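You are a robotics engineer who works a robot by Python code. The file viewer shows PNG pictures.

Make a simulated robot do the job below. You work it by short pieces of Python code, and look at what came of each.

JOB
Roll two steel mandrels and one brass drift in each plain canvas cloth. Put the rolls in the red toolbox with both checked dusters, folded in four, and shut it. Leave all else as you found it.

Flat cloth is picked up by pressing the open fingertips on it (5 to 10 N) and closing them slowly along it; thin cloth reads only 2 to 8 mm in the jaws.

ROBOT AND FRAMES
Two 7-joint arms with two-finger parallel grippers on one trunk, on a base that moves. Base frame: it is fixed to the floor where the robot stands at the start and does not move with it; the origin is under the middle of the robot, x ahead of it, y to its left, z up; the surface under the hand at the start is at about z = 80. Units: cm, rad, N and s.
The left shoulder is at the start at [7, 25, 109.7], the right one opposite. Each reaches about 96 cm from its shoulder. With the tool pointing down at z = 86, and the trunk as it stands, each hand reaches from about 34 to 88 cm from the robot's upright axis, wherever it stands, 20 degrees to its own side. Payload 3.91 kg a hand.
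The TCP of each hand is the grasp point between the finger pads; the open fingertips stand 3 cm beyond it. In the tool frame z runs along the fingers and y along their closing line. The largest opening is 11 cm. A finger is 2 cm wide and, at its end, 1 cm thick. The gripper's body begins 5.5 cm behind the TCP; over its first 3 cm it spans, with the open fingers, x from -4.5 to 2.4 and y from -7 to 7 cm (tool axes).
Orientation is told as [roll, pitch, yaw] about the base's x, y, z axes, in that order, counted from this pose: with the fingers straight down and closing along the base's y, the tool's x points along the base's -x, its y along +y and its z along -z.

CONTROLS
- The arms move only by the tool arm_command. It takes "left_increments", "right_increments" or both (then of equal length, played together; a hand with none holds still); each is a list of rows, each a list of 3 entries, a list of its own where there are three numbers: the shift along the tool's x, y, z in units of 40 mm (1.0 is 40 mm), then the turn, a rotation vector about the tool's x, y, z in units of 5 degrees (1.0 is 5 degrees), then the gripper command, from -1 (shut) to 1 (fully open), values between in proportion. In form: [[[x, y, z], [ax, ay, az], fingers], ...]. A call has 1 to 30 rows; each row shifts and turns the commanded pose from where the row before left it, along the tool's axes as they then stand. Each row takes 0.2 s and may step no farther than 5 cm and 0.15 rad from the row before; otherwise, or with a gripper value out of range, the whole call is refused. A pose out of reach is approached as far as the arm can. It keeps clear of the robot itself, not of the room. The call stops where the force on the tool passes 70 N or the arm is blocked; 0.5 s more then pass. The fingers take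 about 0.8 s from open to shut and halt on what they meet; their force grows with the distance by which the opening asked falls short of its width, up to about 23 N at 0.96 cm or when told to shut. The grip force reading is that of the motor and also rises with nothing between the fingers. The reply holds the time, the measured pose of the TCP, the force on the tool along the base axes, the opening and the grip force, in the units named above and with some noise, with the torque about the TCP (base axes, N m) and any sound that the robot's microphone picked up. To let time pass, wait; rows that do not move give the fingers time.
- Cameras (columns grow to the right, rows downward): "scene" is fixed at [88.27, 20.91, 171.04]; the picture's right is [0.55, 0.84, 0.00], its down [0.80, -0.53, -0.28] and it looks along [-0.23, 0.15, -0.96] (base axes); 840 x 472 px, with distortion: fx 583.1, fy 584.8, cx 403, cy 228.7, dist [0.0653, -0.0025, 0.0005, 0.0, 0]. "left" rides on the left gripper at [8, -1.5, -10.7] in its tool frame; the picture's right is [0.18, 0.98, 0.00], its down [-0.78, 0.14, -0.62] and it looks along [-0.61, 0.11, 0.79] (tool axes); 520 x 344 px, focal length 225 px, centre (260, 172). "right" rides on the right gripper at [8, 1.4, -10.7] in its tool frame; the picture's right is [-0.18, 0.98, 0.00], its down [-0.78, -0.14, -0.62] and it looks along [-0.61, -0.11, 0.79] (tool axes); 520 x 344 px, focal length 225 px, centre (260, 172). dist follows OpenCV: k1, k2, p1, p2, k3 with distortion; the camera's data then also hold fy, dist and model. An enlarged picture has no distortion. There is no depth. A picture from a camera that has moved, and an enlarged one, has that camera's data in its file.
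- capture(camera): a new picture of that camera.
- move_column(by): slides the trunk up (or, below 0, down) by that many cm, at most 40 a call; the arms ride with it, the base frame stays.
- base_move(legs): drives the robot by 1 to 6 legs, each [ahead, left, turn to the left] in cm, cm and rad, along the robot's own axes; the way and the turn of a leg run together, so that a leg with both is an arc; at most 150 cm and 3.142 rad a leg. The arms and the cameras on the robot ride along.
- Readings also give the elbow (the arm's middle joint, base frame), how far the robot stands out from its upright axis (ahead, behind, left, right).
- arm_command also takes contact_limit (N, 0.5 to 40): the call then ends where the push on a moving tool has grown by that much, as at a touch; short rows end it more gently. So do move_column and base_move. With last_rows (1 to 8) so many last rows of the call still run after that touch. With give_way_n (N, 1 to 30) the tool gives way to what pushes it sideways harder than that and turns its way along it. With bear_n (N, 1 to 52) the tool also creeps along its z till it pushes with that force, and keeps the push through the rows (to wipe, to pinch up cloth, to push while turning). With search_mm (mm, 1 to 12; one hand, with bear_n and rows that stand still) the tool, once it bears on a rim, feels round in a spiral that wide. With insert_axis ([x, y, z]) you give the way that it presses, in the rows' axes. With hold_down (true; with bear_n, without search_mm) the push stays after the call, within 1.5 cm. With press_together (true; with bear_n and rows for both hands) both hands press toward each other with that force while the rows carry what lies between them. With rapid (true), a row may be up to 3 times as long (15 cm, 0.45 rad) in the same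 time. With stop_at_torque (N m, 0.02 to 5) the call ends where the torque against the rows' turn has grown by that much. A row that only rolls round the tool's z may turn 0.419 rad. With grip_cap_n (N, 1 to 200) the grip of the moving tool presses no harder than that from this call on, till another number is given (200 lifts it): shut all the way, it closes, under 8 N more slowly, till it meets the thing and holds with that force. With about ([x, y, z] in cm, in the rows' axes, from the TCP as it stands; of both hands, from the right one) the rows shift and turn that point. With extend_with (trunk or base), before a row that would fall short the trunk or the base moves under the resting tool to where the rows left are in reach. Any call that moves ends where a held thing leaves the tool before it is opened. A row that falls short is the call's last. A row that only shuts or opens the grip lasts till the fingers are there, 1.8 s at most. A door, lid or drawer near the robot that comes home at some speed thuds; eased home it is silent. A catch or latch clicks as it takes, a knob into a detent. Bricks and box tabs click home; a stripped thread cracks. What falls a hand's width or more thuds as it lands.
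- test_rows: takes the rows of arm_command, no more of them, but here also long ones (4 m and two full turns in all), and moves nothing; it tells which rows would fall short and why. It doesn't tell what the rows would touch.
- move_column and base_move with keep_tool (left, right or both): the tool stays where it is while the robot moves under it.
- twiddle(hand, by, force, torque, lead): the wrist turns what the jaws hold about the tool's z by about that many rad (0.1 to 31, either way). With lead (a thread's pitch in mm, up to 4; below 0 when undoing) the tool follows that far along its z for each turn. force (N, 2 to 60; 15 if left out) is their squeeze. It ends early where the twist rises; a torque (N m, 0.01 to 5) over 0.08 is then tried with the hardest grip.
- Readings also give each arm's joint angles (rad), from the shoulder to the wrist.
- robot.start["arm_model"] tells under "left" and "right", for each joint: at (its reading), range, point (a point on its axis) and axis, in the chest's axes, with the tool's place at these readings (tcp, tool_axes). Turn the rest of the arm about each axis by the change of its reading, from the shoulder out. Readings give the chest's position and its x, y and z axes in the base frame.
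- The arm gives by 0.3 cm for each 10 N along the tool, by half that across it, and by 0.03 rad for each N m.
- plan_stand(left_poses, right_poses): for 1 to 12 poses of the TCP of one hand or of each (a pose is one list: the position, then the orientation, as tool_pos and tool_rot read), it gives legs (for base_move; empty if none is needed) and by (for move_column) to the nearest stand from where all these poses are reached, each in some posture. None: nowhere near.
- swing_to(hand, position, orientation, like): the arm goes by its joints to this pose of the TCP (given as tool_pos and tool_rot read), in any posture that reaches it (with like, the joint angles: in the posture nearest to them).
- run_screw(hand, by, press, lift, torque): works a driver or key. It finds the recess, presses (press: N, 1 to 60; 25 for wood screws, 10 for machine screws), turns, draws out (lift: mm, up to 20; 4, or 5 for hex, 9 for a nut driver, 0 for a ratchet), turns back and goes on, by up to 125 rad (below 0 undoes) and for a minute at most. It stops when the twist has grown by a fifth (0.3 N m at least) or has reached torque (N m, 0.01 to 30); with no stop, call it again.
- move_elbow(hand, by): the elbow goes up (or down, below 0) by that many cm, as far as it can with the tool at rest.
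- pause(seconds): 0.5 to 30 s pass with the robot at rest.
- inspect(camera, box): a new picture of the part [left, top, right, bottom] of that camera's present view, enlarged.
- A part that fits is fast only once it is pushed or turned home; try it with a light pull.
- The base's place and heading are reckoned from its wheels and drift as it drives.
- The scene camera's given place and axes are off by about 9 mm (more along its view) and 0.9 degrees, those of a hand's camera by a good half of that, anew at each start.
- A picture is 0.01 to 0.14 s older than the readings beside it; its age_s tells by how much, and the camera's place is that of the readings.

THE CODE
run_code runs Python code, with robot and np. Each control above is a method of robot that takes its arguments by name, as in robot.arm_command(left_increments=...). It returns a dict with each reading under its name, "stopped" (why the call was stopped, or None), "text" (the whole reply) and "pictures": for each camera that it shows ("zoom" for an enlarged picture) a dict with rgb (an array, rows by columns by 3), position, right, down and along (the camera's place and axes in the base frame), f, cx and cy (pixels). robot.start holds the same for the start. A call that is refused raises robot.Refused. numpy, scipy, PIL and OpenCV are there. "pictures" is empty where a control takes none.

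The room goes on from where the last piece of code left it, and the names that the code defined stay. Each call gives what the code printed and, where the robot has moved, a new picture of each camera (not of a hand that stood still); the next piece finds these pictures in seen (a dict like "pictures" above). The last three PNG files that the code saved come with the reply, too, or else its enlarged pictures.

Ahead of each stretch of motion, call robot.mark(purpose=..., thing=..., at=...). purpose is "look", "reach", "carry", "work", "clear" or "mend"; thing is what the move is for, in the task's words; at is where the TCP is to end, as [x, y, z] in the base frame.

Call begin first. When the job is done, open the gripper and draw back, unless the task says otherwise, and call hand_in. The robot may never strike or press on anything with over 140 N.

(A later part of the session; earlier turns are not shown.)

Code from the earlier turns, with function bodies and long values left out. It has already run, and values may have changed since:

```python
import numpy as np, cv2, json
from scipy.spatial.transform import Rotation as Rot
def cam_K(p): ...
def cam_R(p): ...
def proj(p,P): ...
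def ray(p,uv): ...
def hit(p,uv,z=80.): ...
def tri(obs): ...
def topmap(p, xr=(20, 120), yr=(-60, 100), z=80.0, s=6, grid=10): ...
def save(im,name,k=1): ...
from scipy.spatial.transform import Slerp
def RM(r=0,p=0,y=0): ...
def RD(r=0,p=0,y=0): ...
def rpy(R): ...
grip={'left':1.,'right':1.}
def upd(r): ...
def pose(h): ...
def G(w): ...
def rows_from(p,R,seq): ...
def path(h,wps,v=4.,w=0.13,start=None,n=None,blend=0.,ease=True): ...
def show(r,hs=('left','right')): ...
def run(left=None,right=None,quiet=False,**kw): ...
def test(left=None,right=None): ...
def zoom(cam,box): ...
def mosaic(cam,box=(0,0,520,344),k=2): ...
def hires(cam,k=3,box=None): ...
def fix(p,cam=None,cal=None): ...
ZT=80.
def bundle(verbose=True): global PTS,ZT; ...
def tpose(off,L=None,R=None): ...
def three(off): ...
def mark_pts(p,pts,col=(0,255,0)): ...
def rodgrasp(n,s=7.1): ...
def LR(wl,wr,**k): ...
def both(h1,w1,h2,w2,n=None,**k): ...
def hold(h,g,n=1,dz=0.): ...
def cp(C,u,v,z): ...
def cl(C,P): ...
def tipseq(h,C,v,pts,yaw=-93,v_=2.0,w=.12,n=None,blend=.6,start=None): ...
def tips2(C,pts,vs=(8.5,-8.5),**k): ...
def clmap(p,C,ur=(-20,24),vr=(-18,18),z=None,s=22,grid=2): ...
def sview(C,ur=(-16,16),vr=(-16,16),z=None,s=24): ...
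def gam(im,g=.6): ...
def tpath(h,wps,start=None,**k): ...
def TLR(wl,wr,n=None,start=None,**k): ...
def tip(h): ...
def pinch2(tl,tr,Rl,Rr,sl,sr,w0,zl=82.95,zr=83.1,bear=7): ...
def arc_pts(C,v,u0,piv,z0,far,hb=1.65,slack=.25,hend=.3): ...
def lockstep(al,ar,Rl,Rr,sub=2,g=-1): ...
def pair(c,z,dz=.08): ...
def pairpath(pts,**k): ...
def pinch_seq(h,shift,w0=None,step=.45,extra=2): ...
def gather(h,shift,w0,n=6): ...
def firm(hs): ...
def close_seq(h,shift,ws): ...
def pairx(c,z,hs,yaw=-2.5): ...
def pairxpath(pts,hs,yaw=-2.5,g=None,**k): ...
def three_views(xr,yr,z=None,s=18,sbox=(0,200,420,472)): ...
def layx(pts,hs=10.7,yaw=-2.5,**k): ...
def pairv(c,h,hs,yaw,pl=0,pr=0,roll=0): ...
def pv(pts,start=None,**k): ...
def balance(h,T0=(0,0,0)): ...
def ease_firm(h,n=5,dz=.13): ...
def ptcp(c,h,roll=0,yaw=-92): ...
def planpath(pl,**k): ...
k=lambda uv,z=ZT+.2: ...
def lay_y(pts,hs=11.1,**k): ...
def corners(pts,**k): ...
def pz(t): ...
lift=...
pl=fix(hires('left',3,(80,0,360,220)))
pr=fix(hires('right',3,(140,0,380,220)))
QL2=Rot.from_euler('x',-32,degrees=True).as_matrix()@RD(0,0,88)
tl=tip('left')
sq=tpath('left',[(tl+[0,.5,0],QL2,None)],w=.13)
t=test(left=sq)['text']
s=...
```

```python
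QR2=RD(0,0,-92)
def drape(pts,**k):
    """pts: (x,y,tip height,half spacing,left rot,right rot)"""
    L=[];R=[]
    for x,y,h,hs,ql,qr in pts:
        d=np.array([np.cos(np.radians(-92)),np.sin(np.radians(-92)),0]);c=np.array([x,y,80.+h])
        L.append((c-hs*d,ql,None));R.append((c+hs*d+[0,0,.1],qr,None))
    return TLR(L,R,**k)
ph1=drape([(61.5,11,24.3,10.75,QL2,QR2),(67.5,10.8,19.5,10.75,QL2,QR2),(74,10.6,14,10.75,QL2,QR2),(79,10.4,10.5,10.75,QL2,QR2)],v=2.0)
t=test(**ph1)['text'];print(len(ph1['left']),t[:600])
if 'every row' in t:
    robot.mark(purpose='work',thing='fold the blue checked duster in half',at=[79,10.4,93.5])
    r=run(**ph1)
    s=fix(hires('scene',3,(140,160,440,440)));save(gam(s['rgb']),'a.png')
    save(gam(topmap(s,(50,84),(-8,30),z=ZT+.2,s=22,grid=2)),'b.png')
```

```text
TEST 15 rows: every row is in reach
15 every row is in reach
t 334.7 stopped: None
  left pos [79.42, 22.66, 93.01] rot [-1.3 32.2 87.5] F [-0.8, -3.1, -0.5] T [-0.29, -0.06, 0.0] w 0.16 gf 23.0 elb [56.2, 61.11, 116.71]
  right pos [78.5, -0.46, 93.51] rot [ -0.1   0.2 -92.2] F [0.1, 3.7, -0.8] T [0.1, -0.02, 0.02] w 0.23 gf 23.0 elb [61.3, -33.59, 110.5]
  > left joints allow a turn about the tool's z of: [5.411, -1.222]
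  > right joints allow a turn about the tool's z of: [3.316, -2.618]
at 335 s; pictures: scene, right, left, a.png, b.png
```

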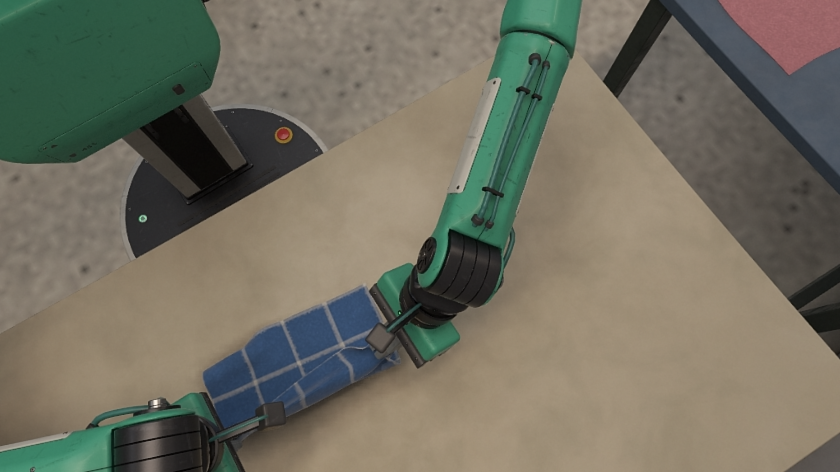

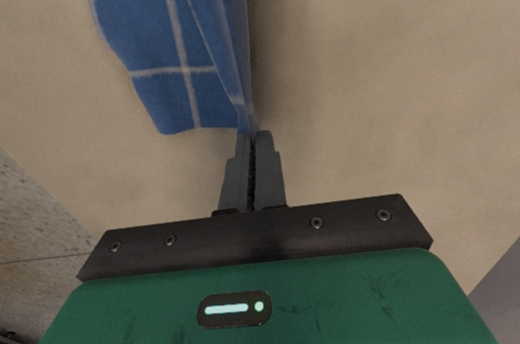

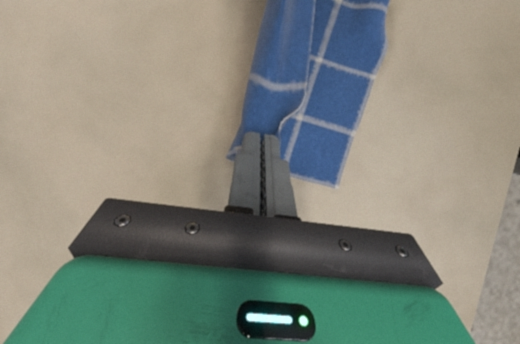

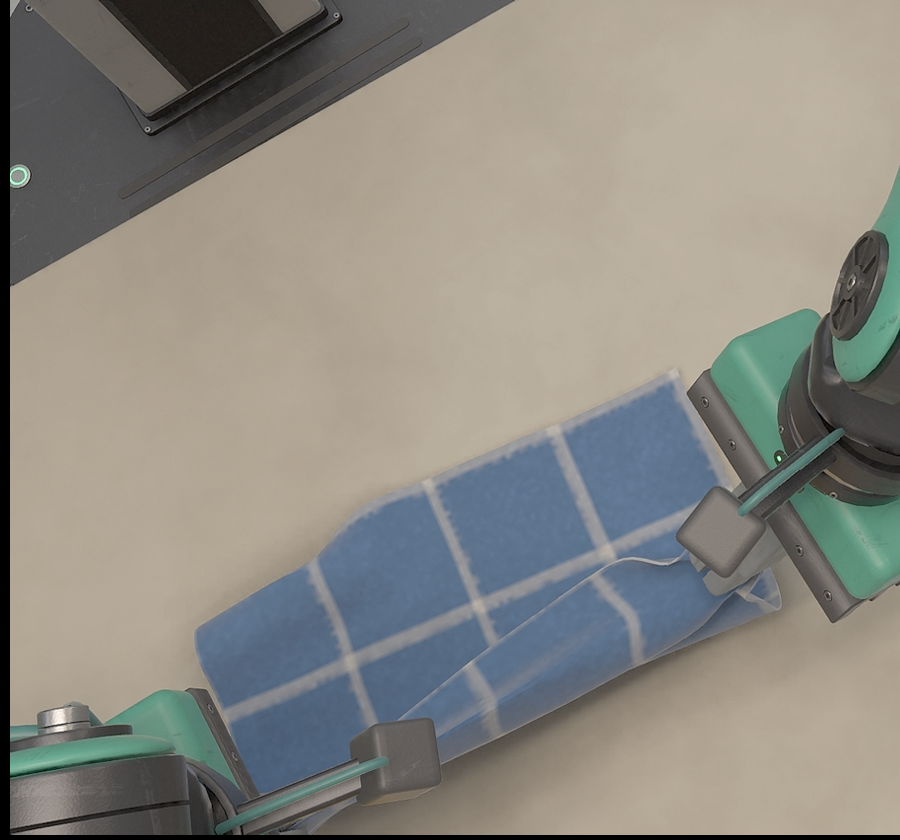

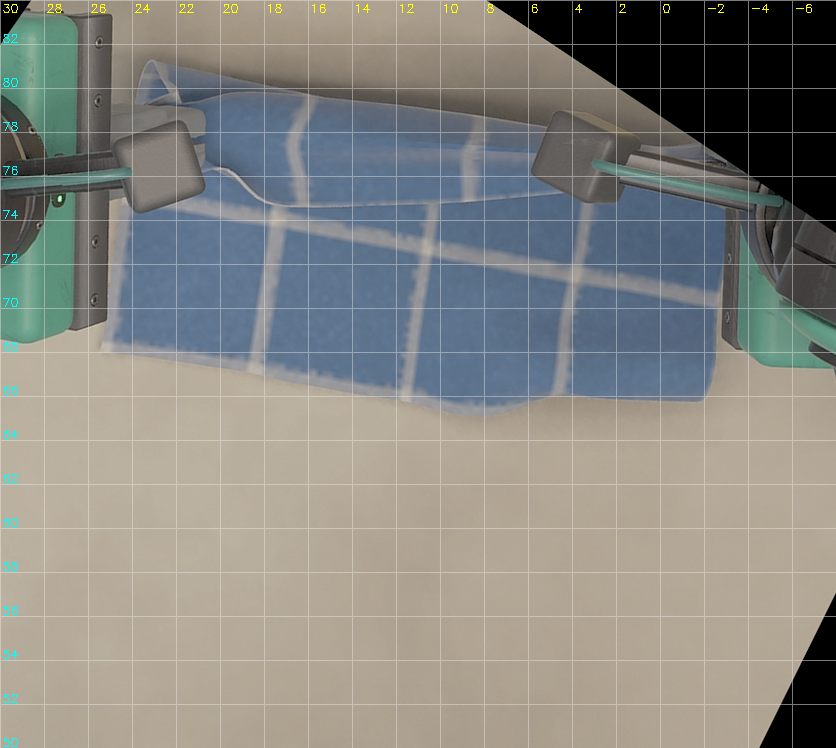

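```python
pr=fix(hires('right',4,(60,0,300,170)));save(gam(pr['rgb']),'a.png')
pl=fix(hires('left',4,(200,0,440,200)));save(gam(pl['rgb']),'b.png')
s=fix(hires('scene',6,(190,300,320,420)));save(gam(s['rgb']),'c.png')
```

```text
at 335 s; pictures: a.png, b.png, c.png
```

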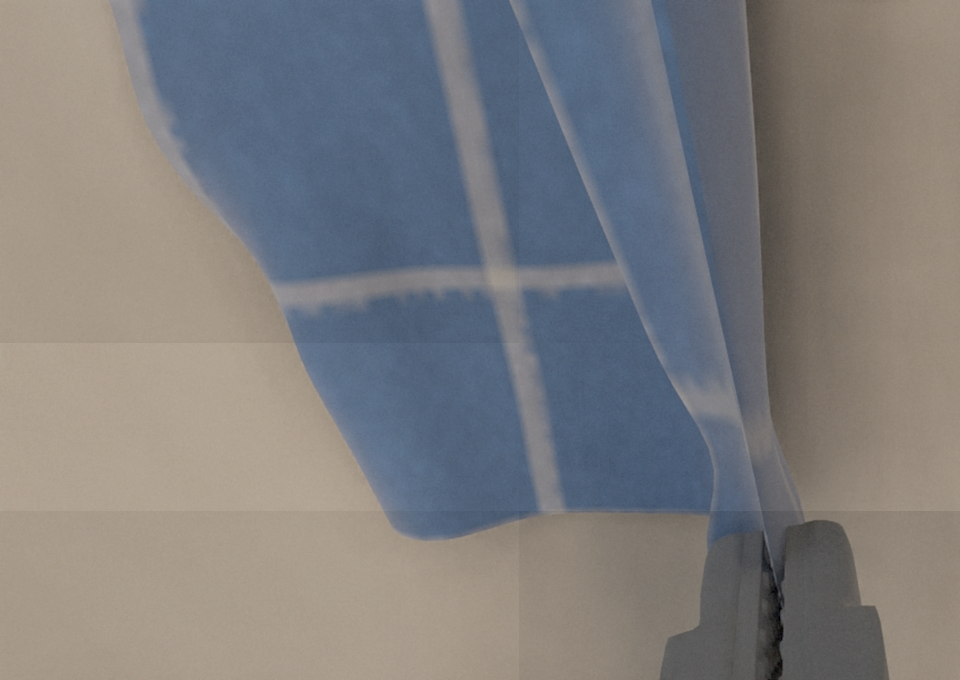

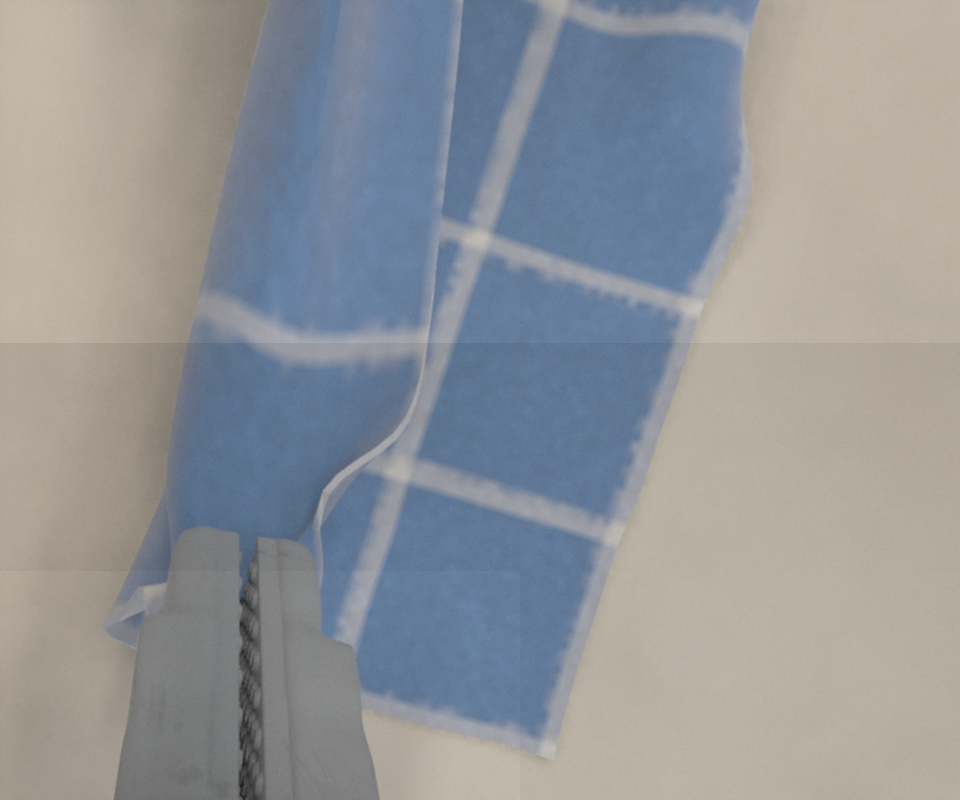

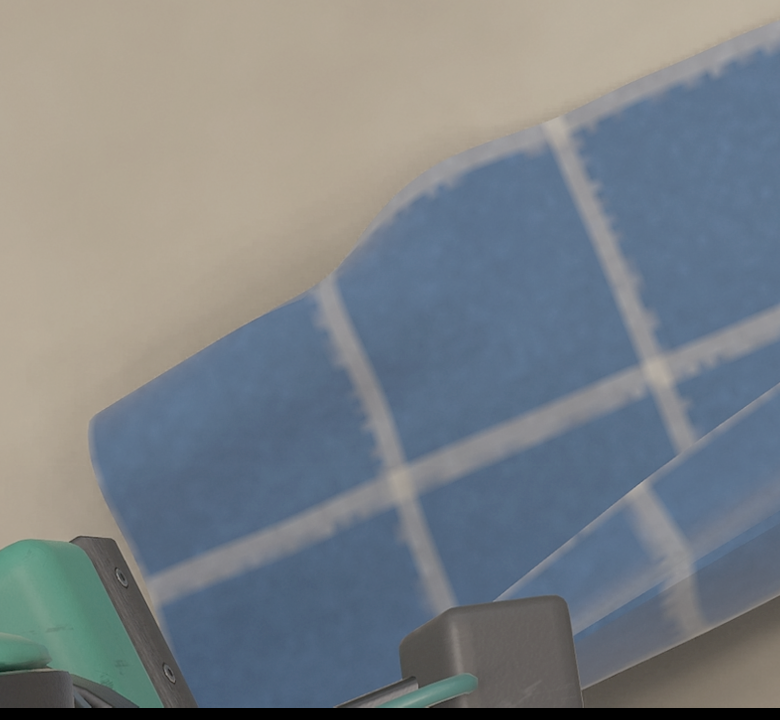

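```python
QL3=Rot.from_euler('x',-32,degrees=True).as_matrix()@RD(0,0,103)
QR3=RD(0,0,-106)
up=drape([(72,10.6,17.5,10.7,QL2,QR2),(62,10.8,25,10.7,QL3,QR3),(54,11,27.5,10.7,QL3,QR3)],v=3.0)
t=test(**up)['text'];print(len(up['left']),t[:600])
if 'every row' in t:
    robot.mark(purpose='mend',thing='tucked edge of the blue checked duster',at=[54,11,110.5])
    r=run(**up)
    robot.pause(seconds=.5)
    s=fix(hires('scene',4,(40,120,340,330)));save(gam(s['rgb']),'a.png')
```

```text
TEST 12 rows: every row is in reach
12 every row is in reach
t 337.9 stopped: None
  left pos [54.31, 23.22, 109.93] rot [  7.6  30.6 105.1] F [-0.5, -0.7, -0.8] T [-0.23, -0.08, 0.0] w 0.16 gf 22.9 elb [41.61, 67.99, 126.81]
  right pos [53.75, 0.35, 110.59] rot [-1.000e-01 -5.000e-01 -1.061e+02] F [0.2, 1.3, -0.8] T [0.08, 0.03, 0.05] w 0.23 gf 23.0 elb [57.59, -35.61, 122.21]
  > left joints allow a turn about the tool's z of: [6.283, -0.349]
  > right joints allow a turn about the tool's z of: [3.316, -3.491]
at 339 s; pictures: scene, right, left, a.png
```

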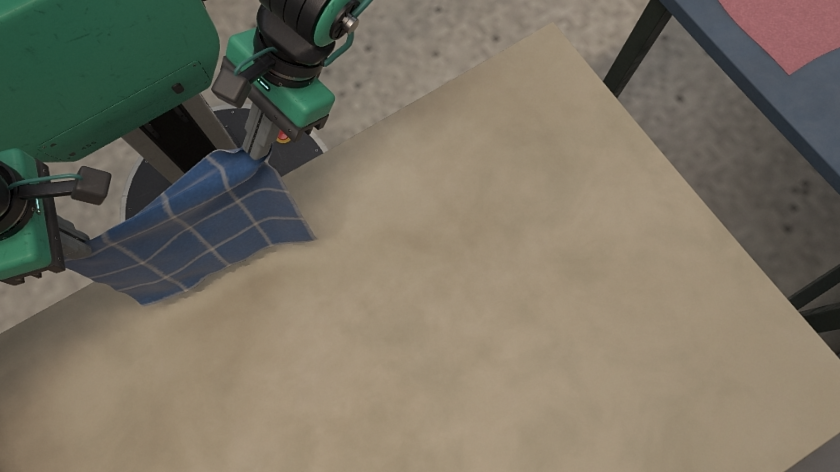

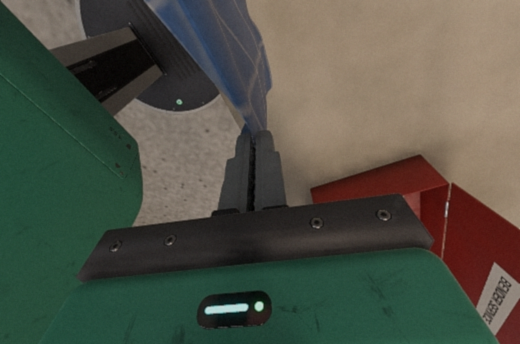

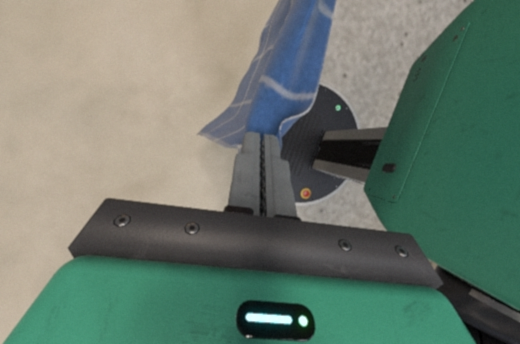

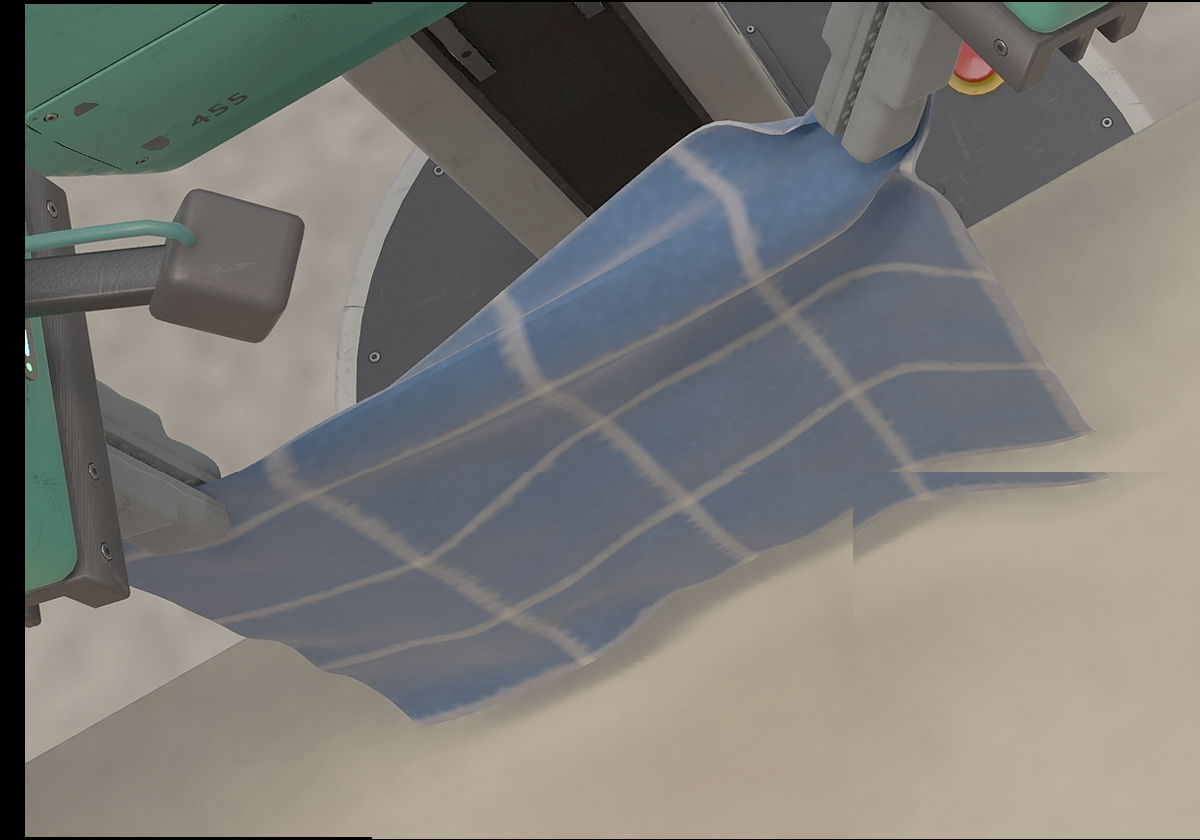

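```python
s=fix(hires('scene',4,(120,200,330,318)));save(gam(s['rgb']),'a.png')
pl=fix(hires('left',3,(170,0,343,172)));save(gam(pl['rgb']),'b.png')
pr=fix(hires('right',3,(160,0,333,172)));save(gam(pr['rgb']),'c.png')
```

```text
at 341 s; pictures: a.png, b.png, c.png
```

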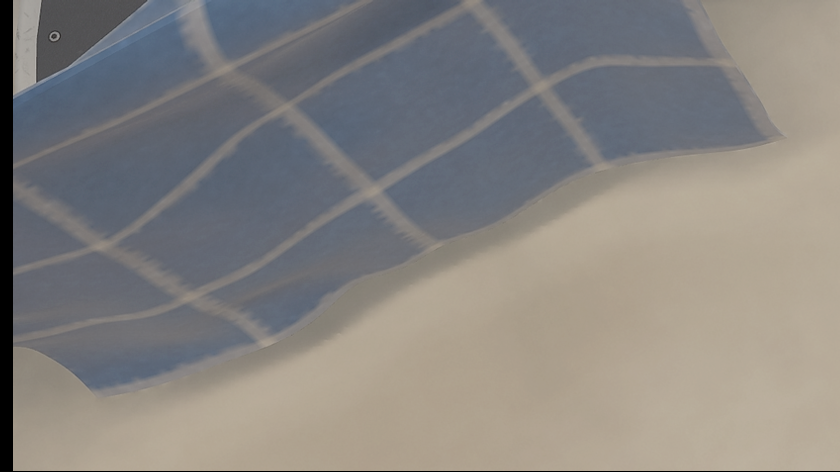

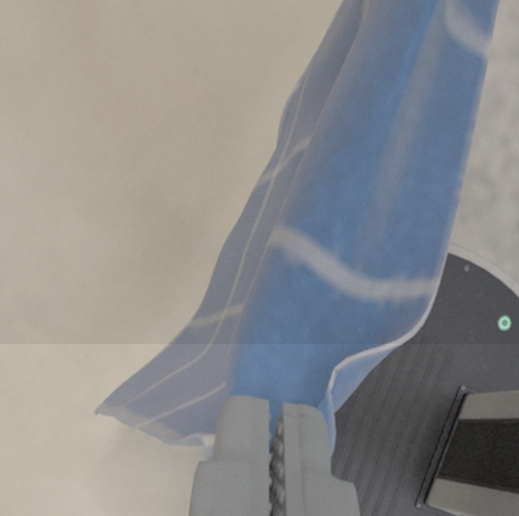

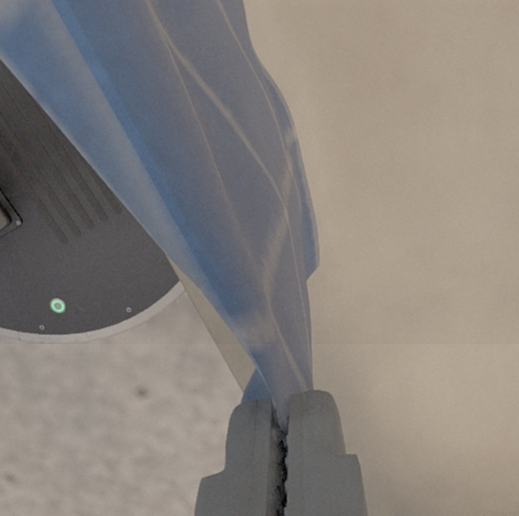

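```python
print(tri([(s,(783,139)),(pl,(96,413))]))
print(tri([(s,(100,396)),(pr,(318,268))]))
print(tri([(s,(270,343)),(pr,(293,128))]))
print(tri([(s,(603,166)),(pl,(186,325))]))
print(tip('left'),tip('right'))
```

```text
(array([59.02841517, 22.82339051, 85.83494332]), [array([-2.2,  1.4]), array([-0.6,  1.8])])
(array([53.33383866, -3.13361971, 85.7619498 ]), [array([-5.8,  2.4]), array([-1.4, -4. ])])
(array([54.98940812,  3.00477831, 85.38623779]), [array([-2.2,  2.1]), array([-1.5, -2. ])])
(array([56.11318354, 16.72820821, 85.77640168]), [array([-1. ,  0.3]), array([-0.4,  0.6])])
[ 54.31963966  21.65516075 107.37047169] [ 53.73674296   0.32572598 107.5901275 ]
at 341 s; pictures: none, as the robot has not moved
```

```python
ph1=drape([(56,11,25.2,10.7,QL3,QR3),(66.5,10.8,21.6,10.7,QL3,QR3),(71.5,10.6,17.5,10.7,QL3,QR3),(77.5,10.4,10.5,10.7,QL3,RD(0,0,-100))],v=2.1)
t=test(**ph1)['text'];print(len(ph1['left']),t[:600])
if 'every row' in t:
    robot.mark(purpose='work',thing='fold the blue checked duster in half',at=[77.5,10.4,93.5])
    r=run(**ph1)
    s=fix(hires('scene',3,(140,200,440,440)));save(gam(s['rgb']),'a.png')
    save(gam(topmap(s,(56,84),(-8,30),z=ZT+.2,s=24,grid=2)),'b.png')
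```

```text
TEST 16 rows: every row is in reach
16 every row is in reach
t 344.7 stopped: None
  left pos [77.9, 22.58, 93.15] rot [  8.1  31.2 105.2] F [-0.5, -0.4, -0.6] T [-0.17, -0.07, -0.01] w 0.16 gf 22.7 elb [55.6, 60.8, 119.71]
  right pos [77.1, -0.29, 93.69] rot [  0.    0.2 -99.7] F [-0.1, 1.1, -0.6] T [0.04, -0.02, 0.03] w 0.23 gf 22.5 elb [61.09, -33.99, 110.9]
  > left joints allow a turn about the tool's z of: [5.76, -0.873]
  > right joints allow a turn about the tool's z of: [3.142, -2.793]
at 345 s; pictures: scene, right, left, a.png, b.png
```

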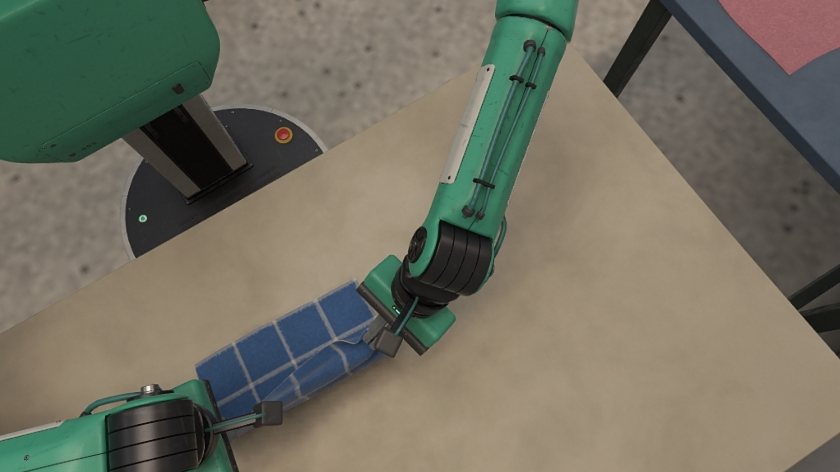

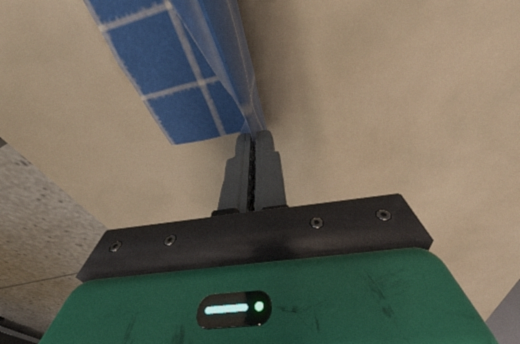

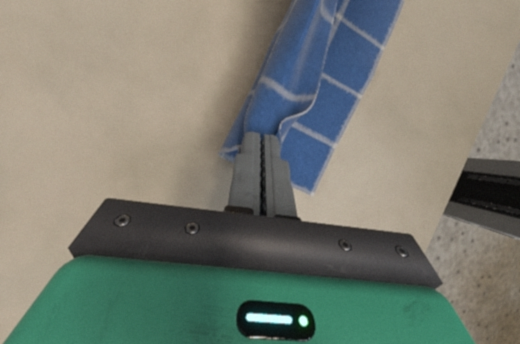

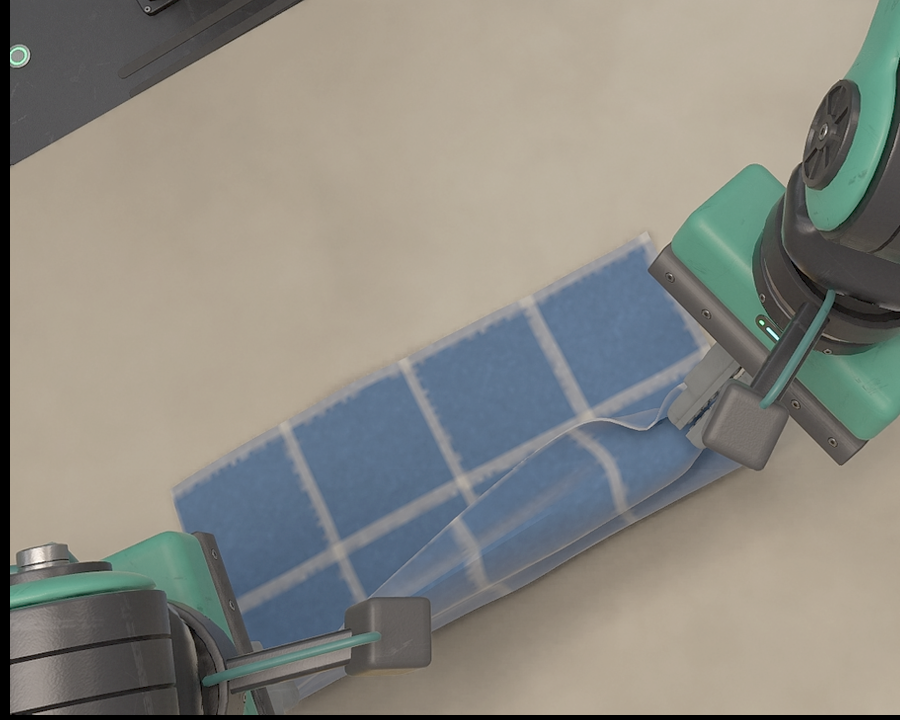

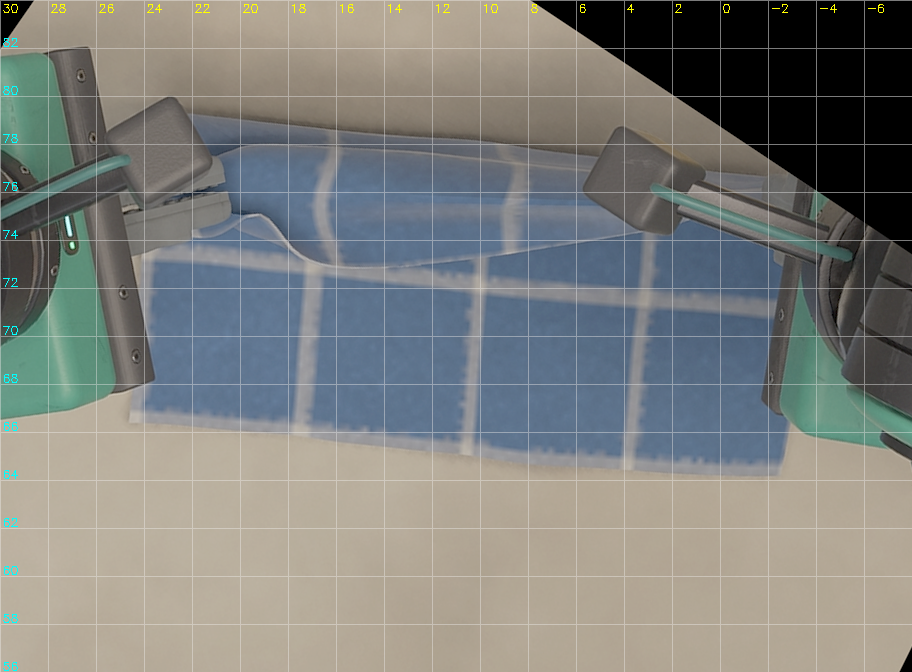

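```python
pl=fix(hires('left',2,(200,0,460,230)));pr=fix(hires('right',2,(60,0,320,172)))
save(gam(np.hstack([topmap(pl,(60,82),(8,28),z=ZT+.2,s=26,grid=2),topmap(pr,(60,82),(-8,12),z=ZT+.2,s=26,grid=2)])),'b.png')
```

```text
at 345 s; pictures: b.png
```

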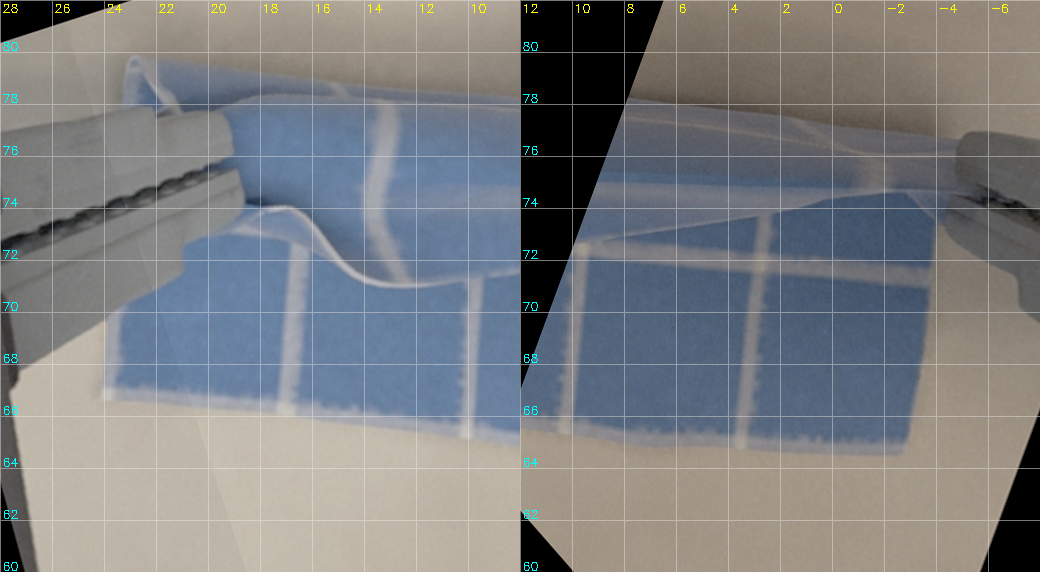

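```python
def sl(A,B,t): return Slerp([0,1],Rot.from_matrix([A,B]))(t).as_matrix()
QL4=RD(0,0,42);QR4=RD(0,0,-94.5);QRc=RD(0,0,-100)
ph2=drape([(75.5,10.4,8.9,10.7,sl(QL3,QL4,.3),sl(QRc,QR4,.3)),(72.3,10.5,6.3,10.75,sl(QL3,QL4,.65),sl(QRc,QR4,.65)),(70.0,10.6,2.6,10.8,QL4,QR4)],v=1.2,w=.12)
t=test(**ph2)['text'];print(len(ph2['left']),t[:600])
if 'every row' in t:
    robot.mark(purpose='work',thing='fold the blue checked duster in half',at=[69.1,10.6,83.4])
    r=run(**ph2)
    save(gam(three_views((60,84),(-8,28),z=ZT+.6,s=16,sbox=(120,220,460,456))),'b.png')
    s=fix(hires('scene',4,(180,260,420,440)));save(gam(s['rgb']),'a.png')
```

```text
TEST 12 rows: every row is in reach
12 every row is in reach
t 347.7 stopped: None
  left pos [70.39, 21.35, 85.57] rot [ 0.   0.  41.8] F [-0.3, 0.1, -0.6] T [-0.11, -0.04, 0.0] w 0.16 gf 23.2 elb [60.1, 52.51, 122.4]
  right pos [69.61, -0.16, 85.71] rot [  0.    0.  -94.7] F [0.1, 0.5, -0.7] T [0.03, -0.01, 0.0] w 0.23 gf 22.7 elb [59.89, -36.01, 107.09]
  > left joints allow a turn about the tool's z of: [5.061, -1.047]
  > right joints allow a turn about the tool's z of: [3.142, -2.793]
at 348 s; pictures: scene, right, left, b.png, a.png
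```

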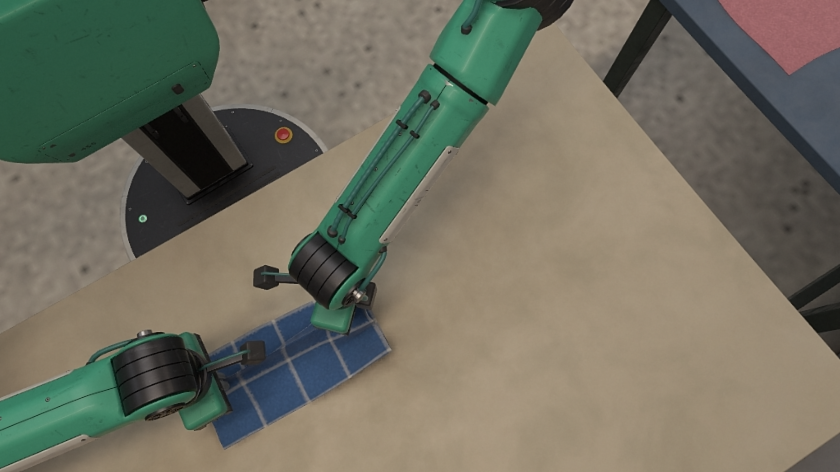

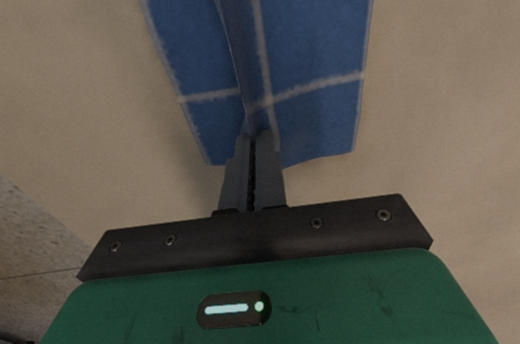

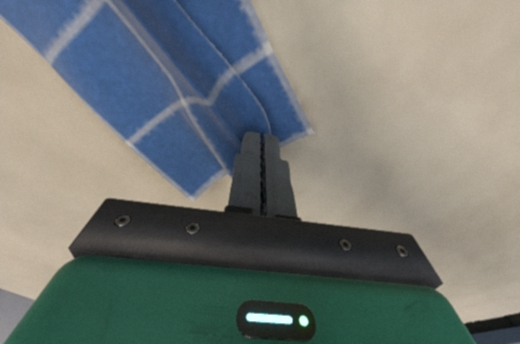

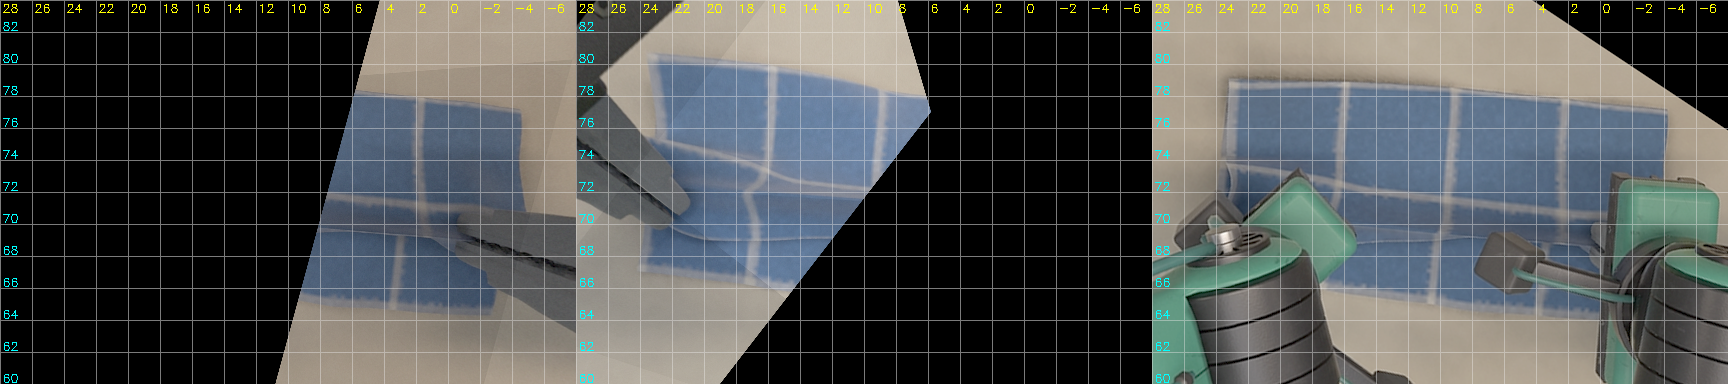

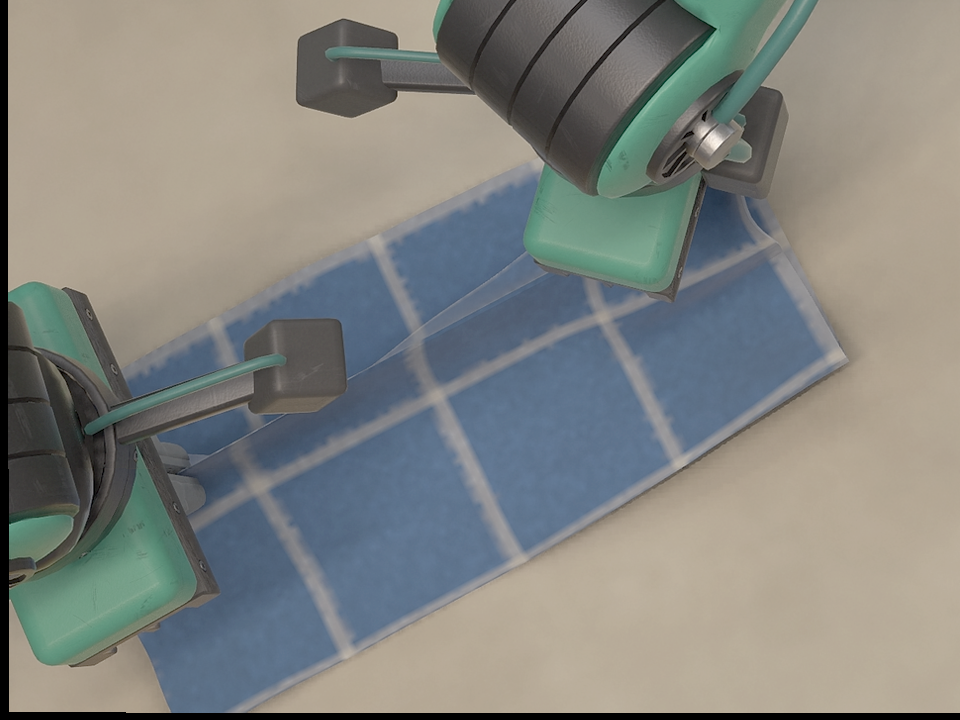

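```python
pr=fix(hires('right',4,(130,0,390,172)));save(gam(pr['rgb']),'a.png')
pl=fix(hires('left',4,(70,0,330,200)));save(gam(pl['rgb']),'b.png')
```

```text
at 348 s; pictures: a.png, b.png
```

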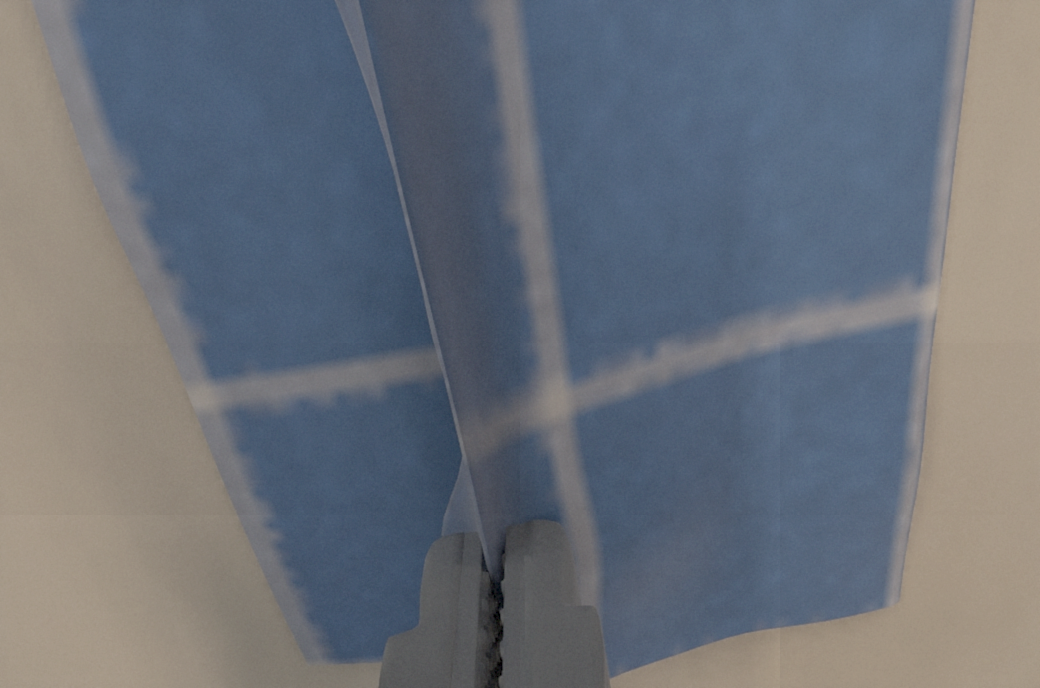

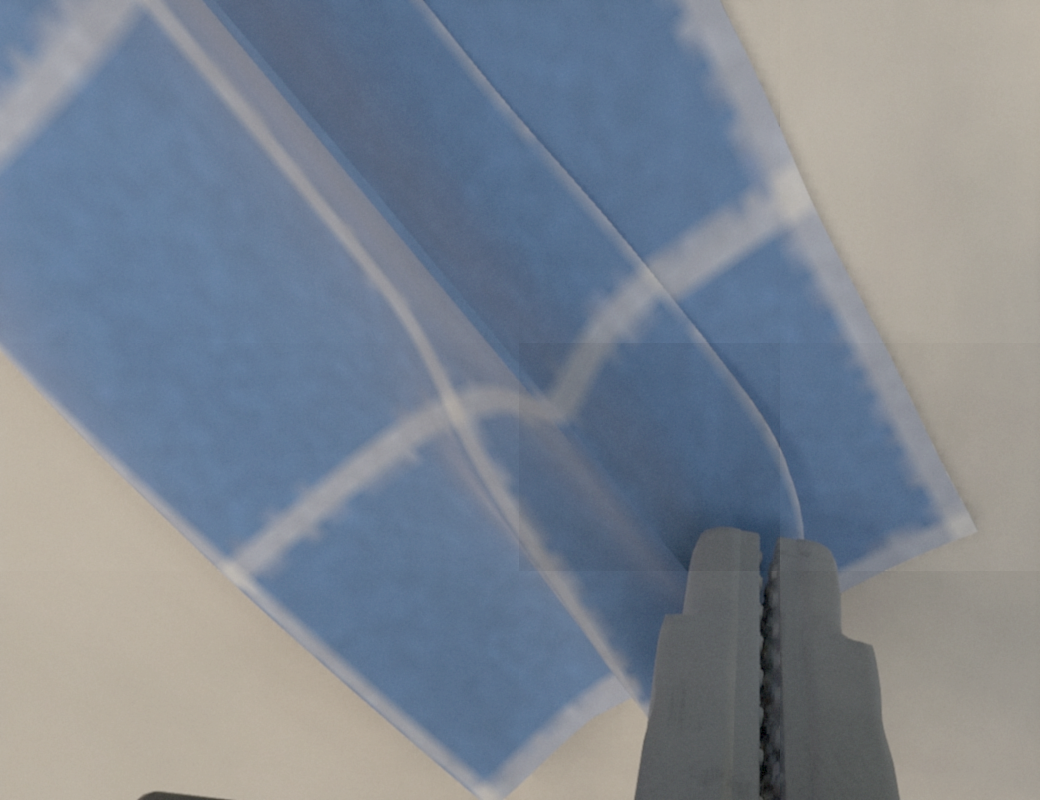

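```python
r=run(**LR([((69.8,21.4,83.3),QL4,None)],[((68.7,-.3,83.4),QR4,None)],v=.9),quiet=True)
ws=(1.0,1.7,2.4,3.0,3.4)
r=run(left=close_seq('left',[0,0,0],ws),right=close_seq('right',[0,0,0],ws),bear_n=2.5)
save(gam(three_views((60,84),(-8,28),z=ZT+.5,s=16,sbox=(120,220,460,456))),'b.png')
```

```text
t 369.5 stopped: None
  left pos [69.78, 21.41, 83.1] rot [-0.3  0.1 42.3] F [0.1, 0.0, 2.2] T [-0.08, -0.01, -0.02] w 3.37 gf 0.1 elb [60.71, 52.1, 121.3]
  right pos [68.71, -0.28, 83.25] rot [ -0.1   0.2 -94.7] F [0.2, -1.0, 2.6] T [-0.01, 0.0, 0.0] w 3.42 gf 0.0 elb [59.61, -36.19, 105.59]
  > left joints allow a turn about the tool's z of: [5.061, -1.047]
  > right joints allow a turn about the tool's z of: [3.142, -2.793]
at 370 s; pictures: scene, right, left, b.png
```

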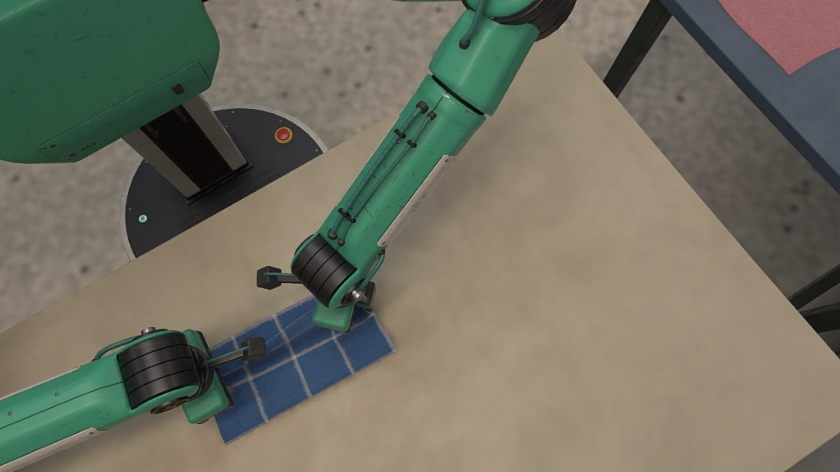

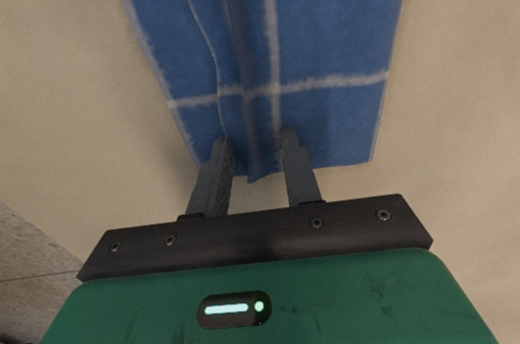

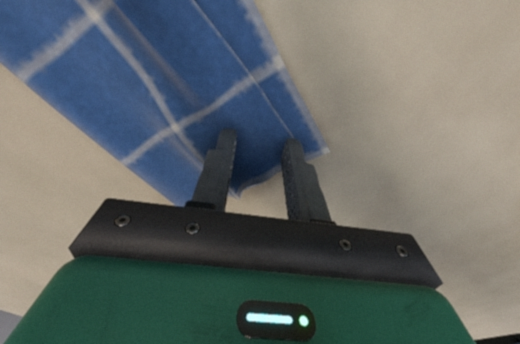

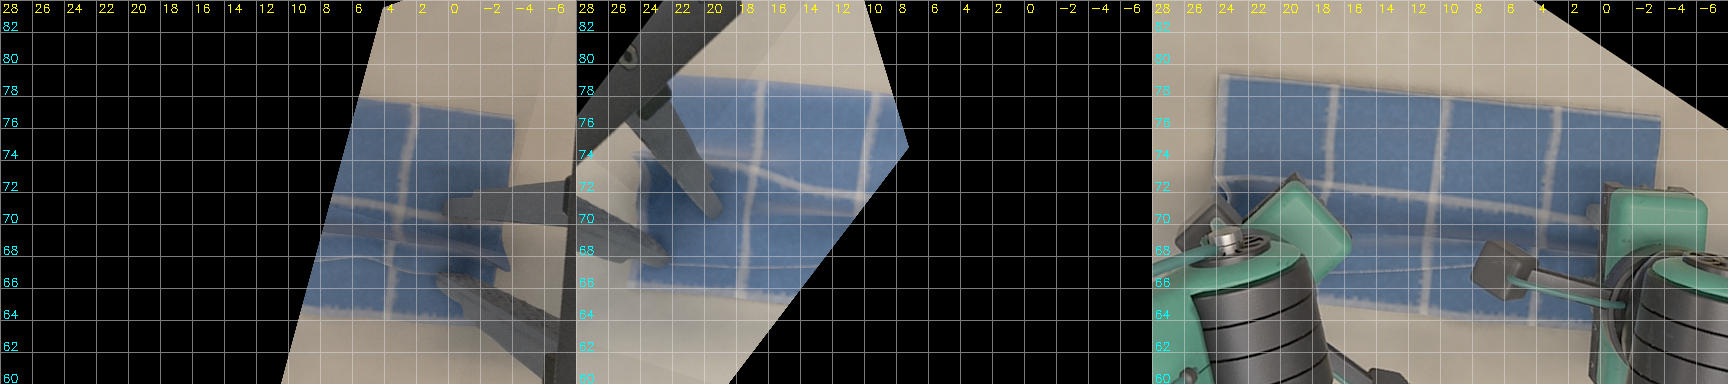

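```python
YAW=-5.5
a,b=pairv((71.3,10.3),8.0,5.6,YAW,22,11.5,0)
tl,tr=tip('left'),tip('right')
g=G(4.4)
wl=[(tl+[0,0,3.5],QL4,None),((67.5,17,88.5),sl(QL4,a[1],.55),None),(a[0],a[1],None)]
wr=[(tr+[0,0,3.5],QR4,None),((75,2,88.5),sl(QR4,b[1],.6),None),(b[0],b[1],None)]
mv=TLR(wl,wr,v=2.5,w=.135,blend=1.0)
mv={h:[(p,R,(grip[h] if i<3 else g)) for i,(p,R,_) in enumerate(q)] for h,q in mv.items()}
t=test(**mv)['text'];print(len(mv['left']),t[:900])
```

```text
TEST 14 rows: every row is in reach
14 every row is in reach
at 370 s; pictures: scene
```

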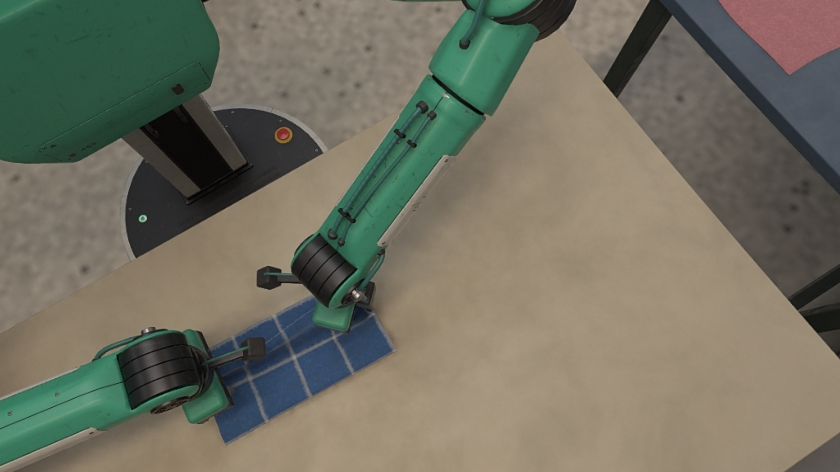

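```python
robot.mark(purpose='clear',thing='blue checked duster',at=[69,10.5,87])
r=run(**TLR([(tl+[0,0,4],QL4,None)],[(tr+[0,0,4],QR4,None)],v=1.6))
save(gam(three_views((60,84),(-8,28),z=ZT+.5,s=16,sbox=(120,220,460,456))),'b.png')
pr=fix(hires('right',4,(130,0,390,200)));save(gam(pr['rgb']),'a.png')
s=fix(hires('scene',4,(180,260,420,460)));save(gam(s['rgb']),'c.png')
```

```text
t 370.8 stopped: None
  left pos [69.76, 21.36, 86.93] rot [ 0.1 -0.1 41.8] F [-0.4, 0.9, -1.1] T [-0.12, -0.05, -0.01] w 3.38 gf 0.1 elb [59.6, 52.78, 123.09]
  right pos [68.7, -0.3, 87.13] rot [  0.2  -0.1 -94.2] F [0.1, -0.1, -0.6] T [0.02, 0.01, 0.01] w 3.44 gf 0.1 elb [59.71, -36.3, 107.51]
  > left joints allow a turn about the tool's z of: [5.061, -1.047]
  > right joints allow a turn about the tool's z of: [3.142, -2.793]
at 371 s; pictures: scene, right, left, b.png, a.png, c.png
```

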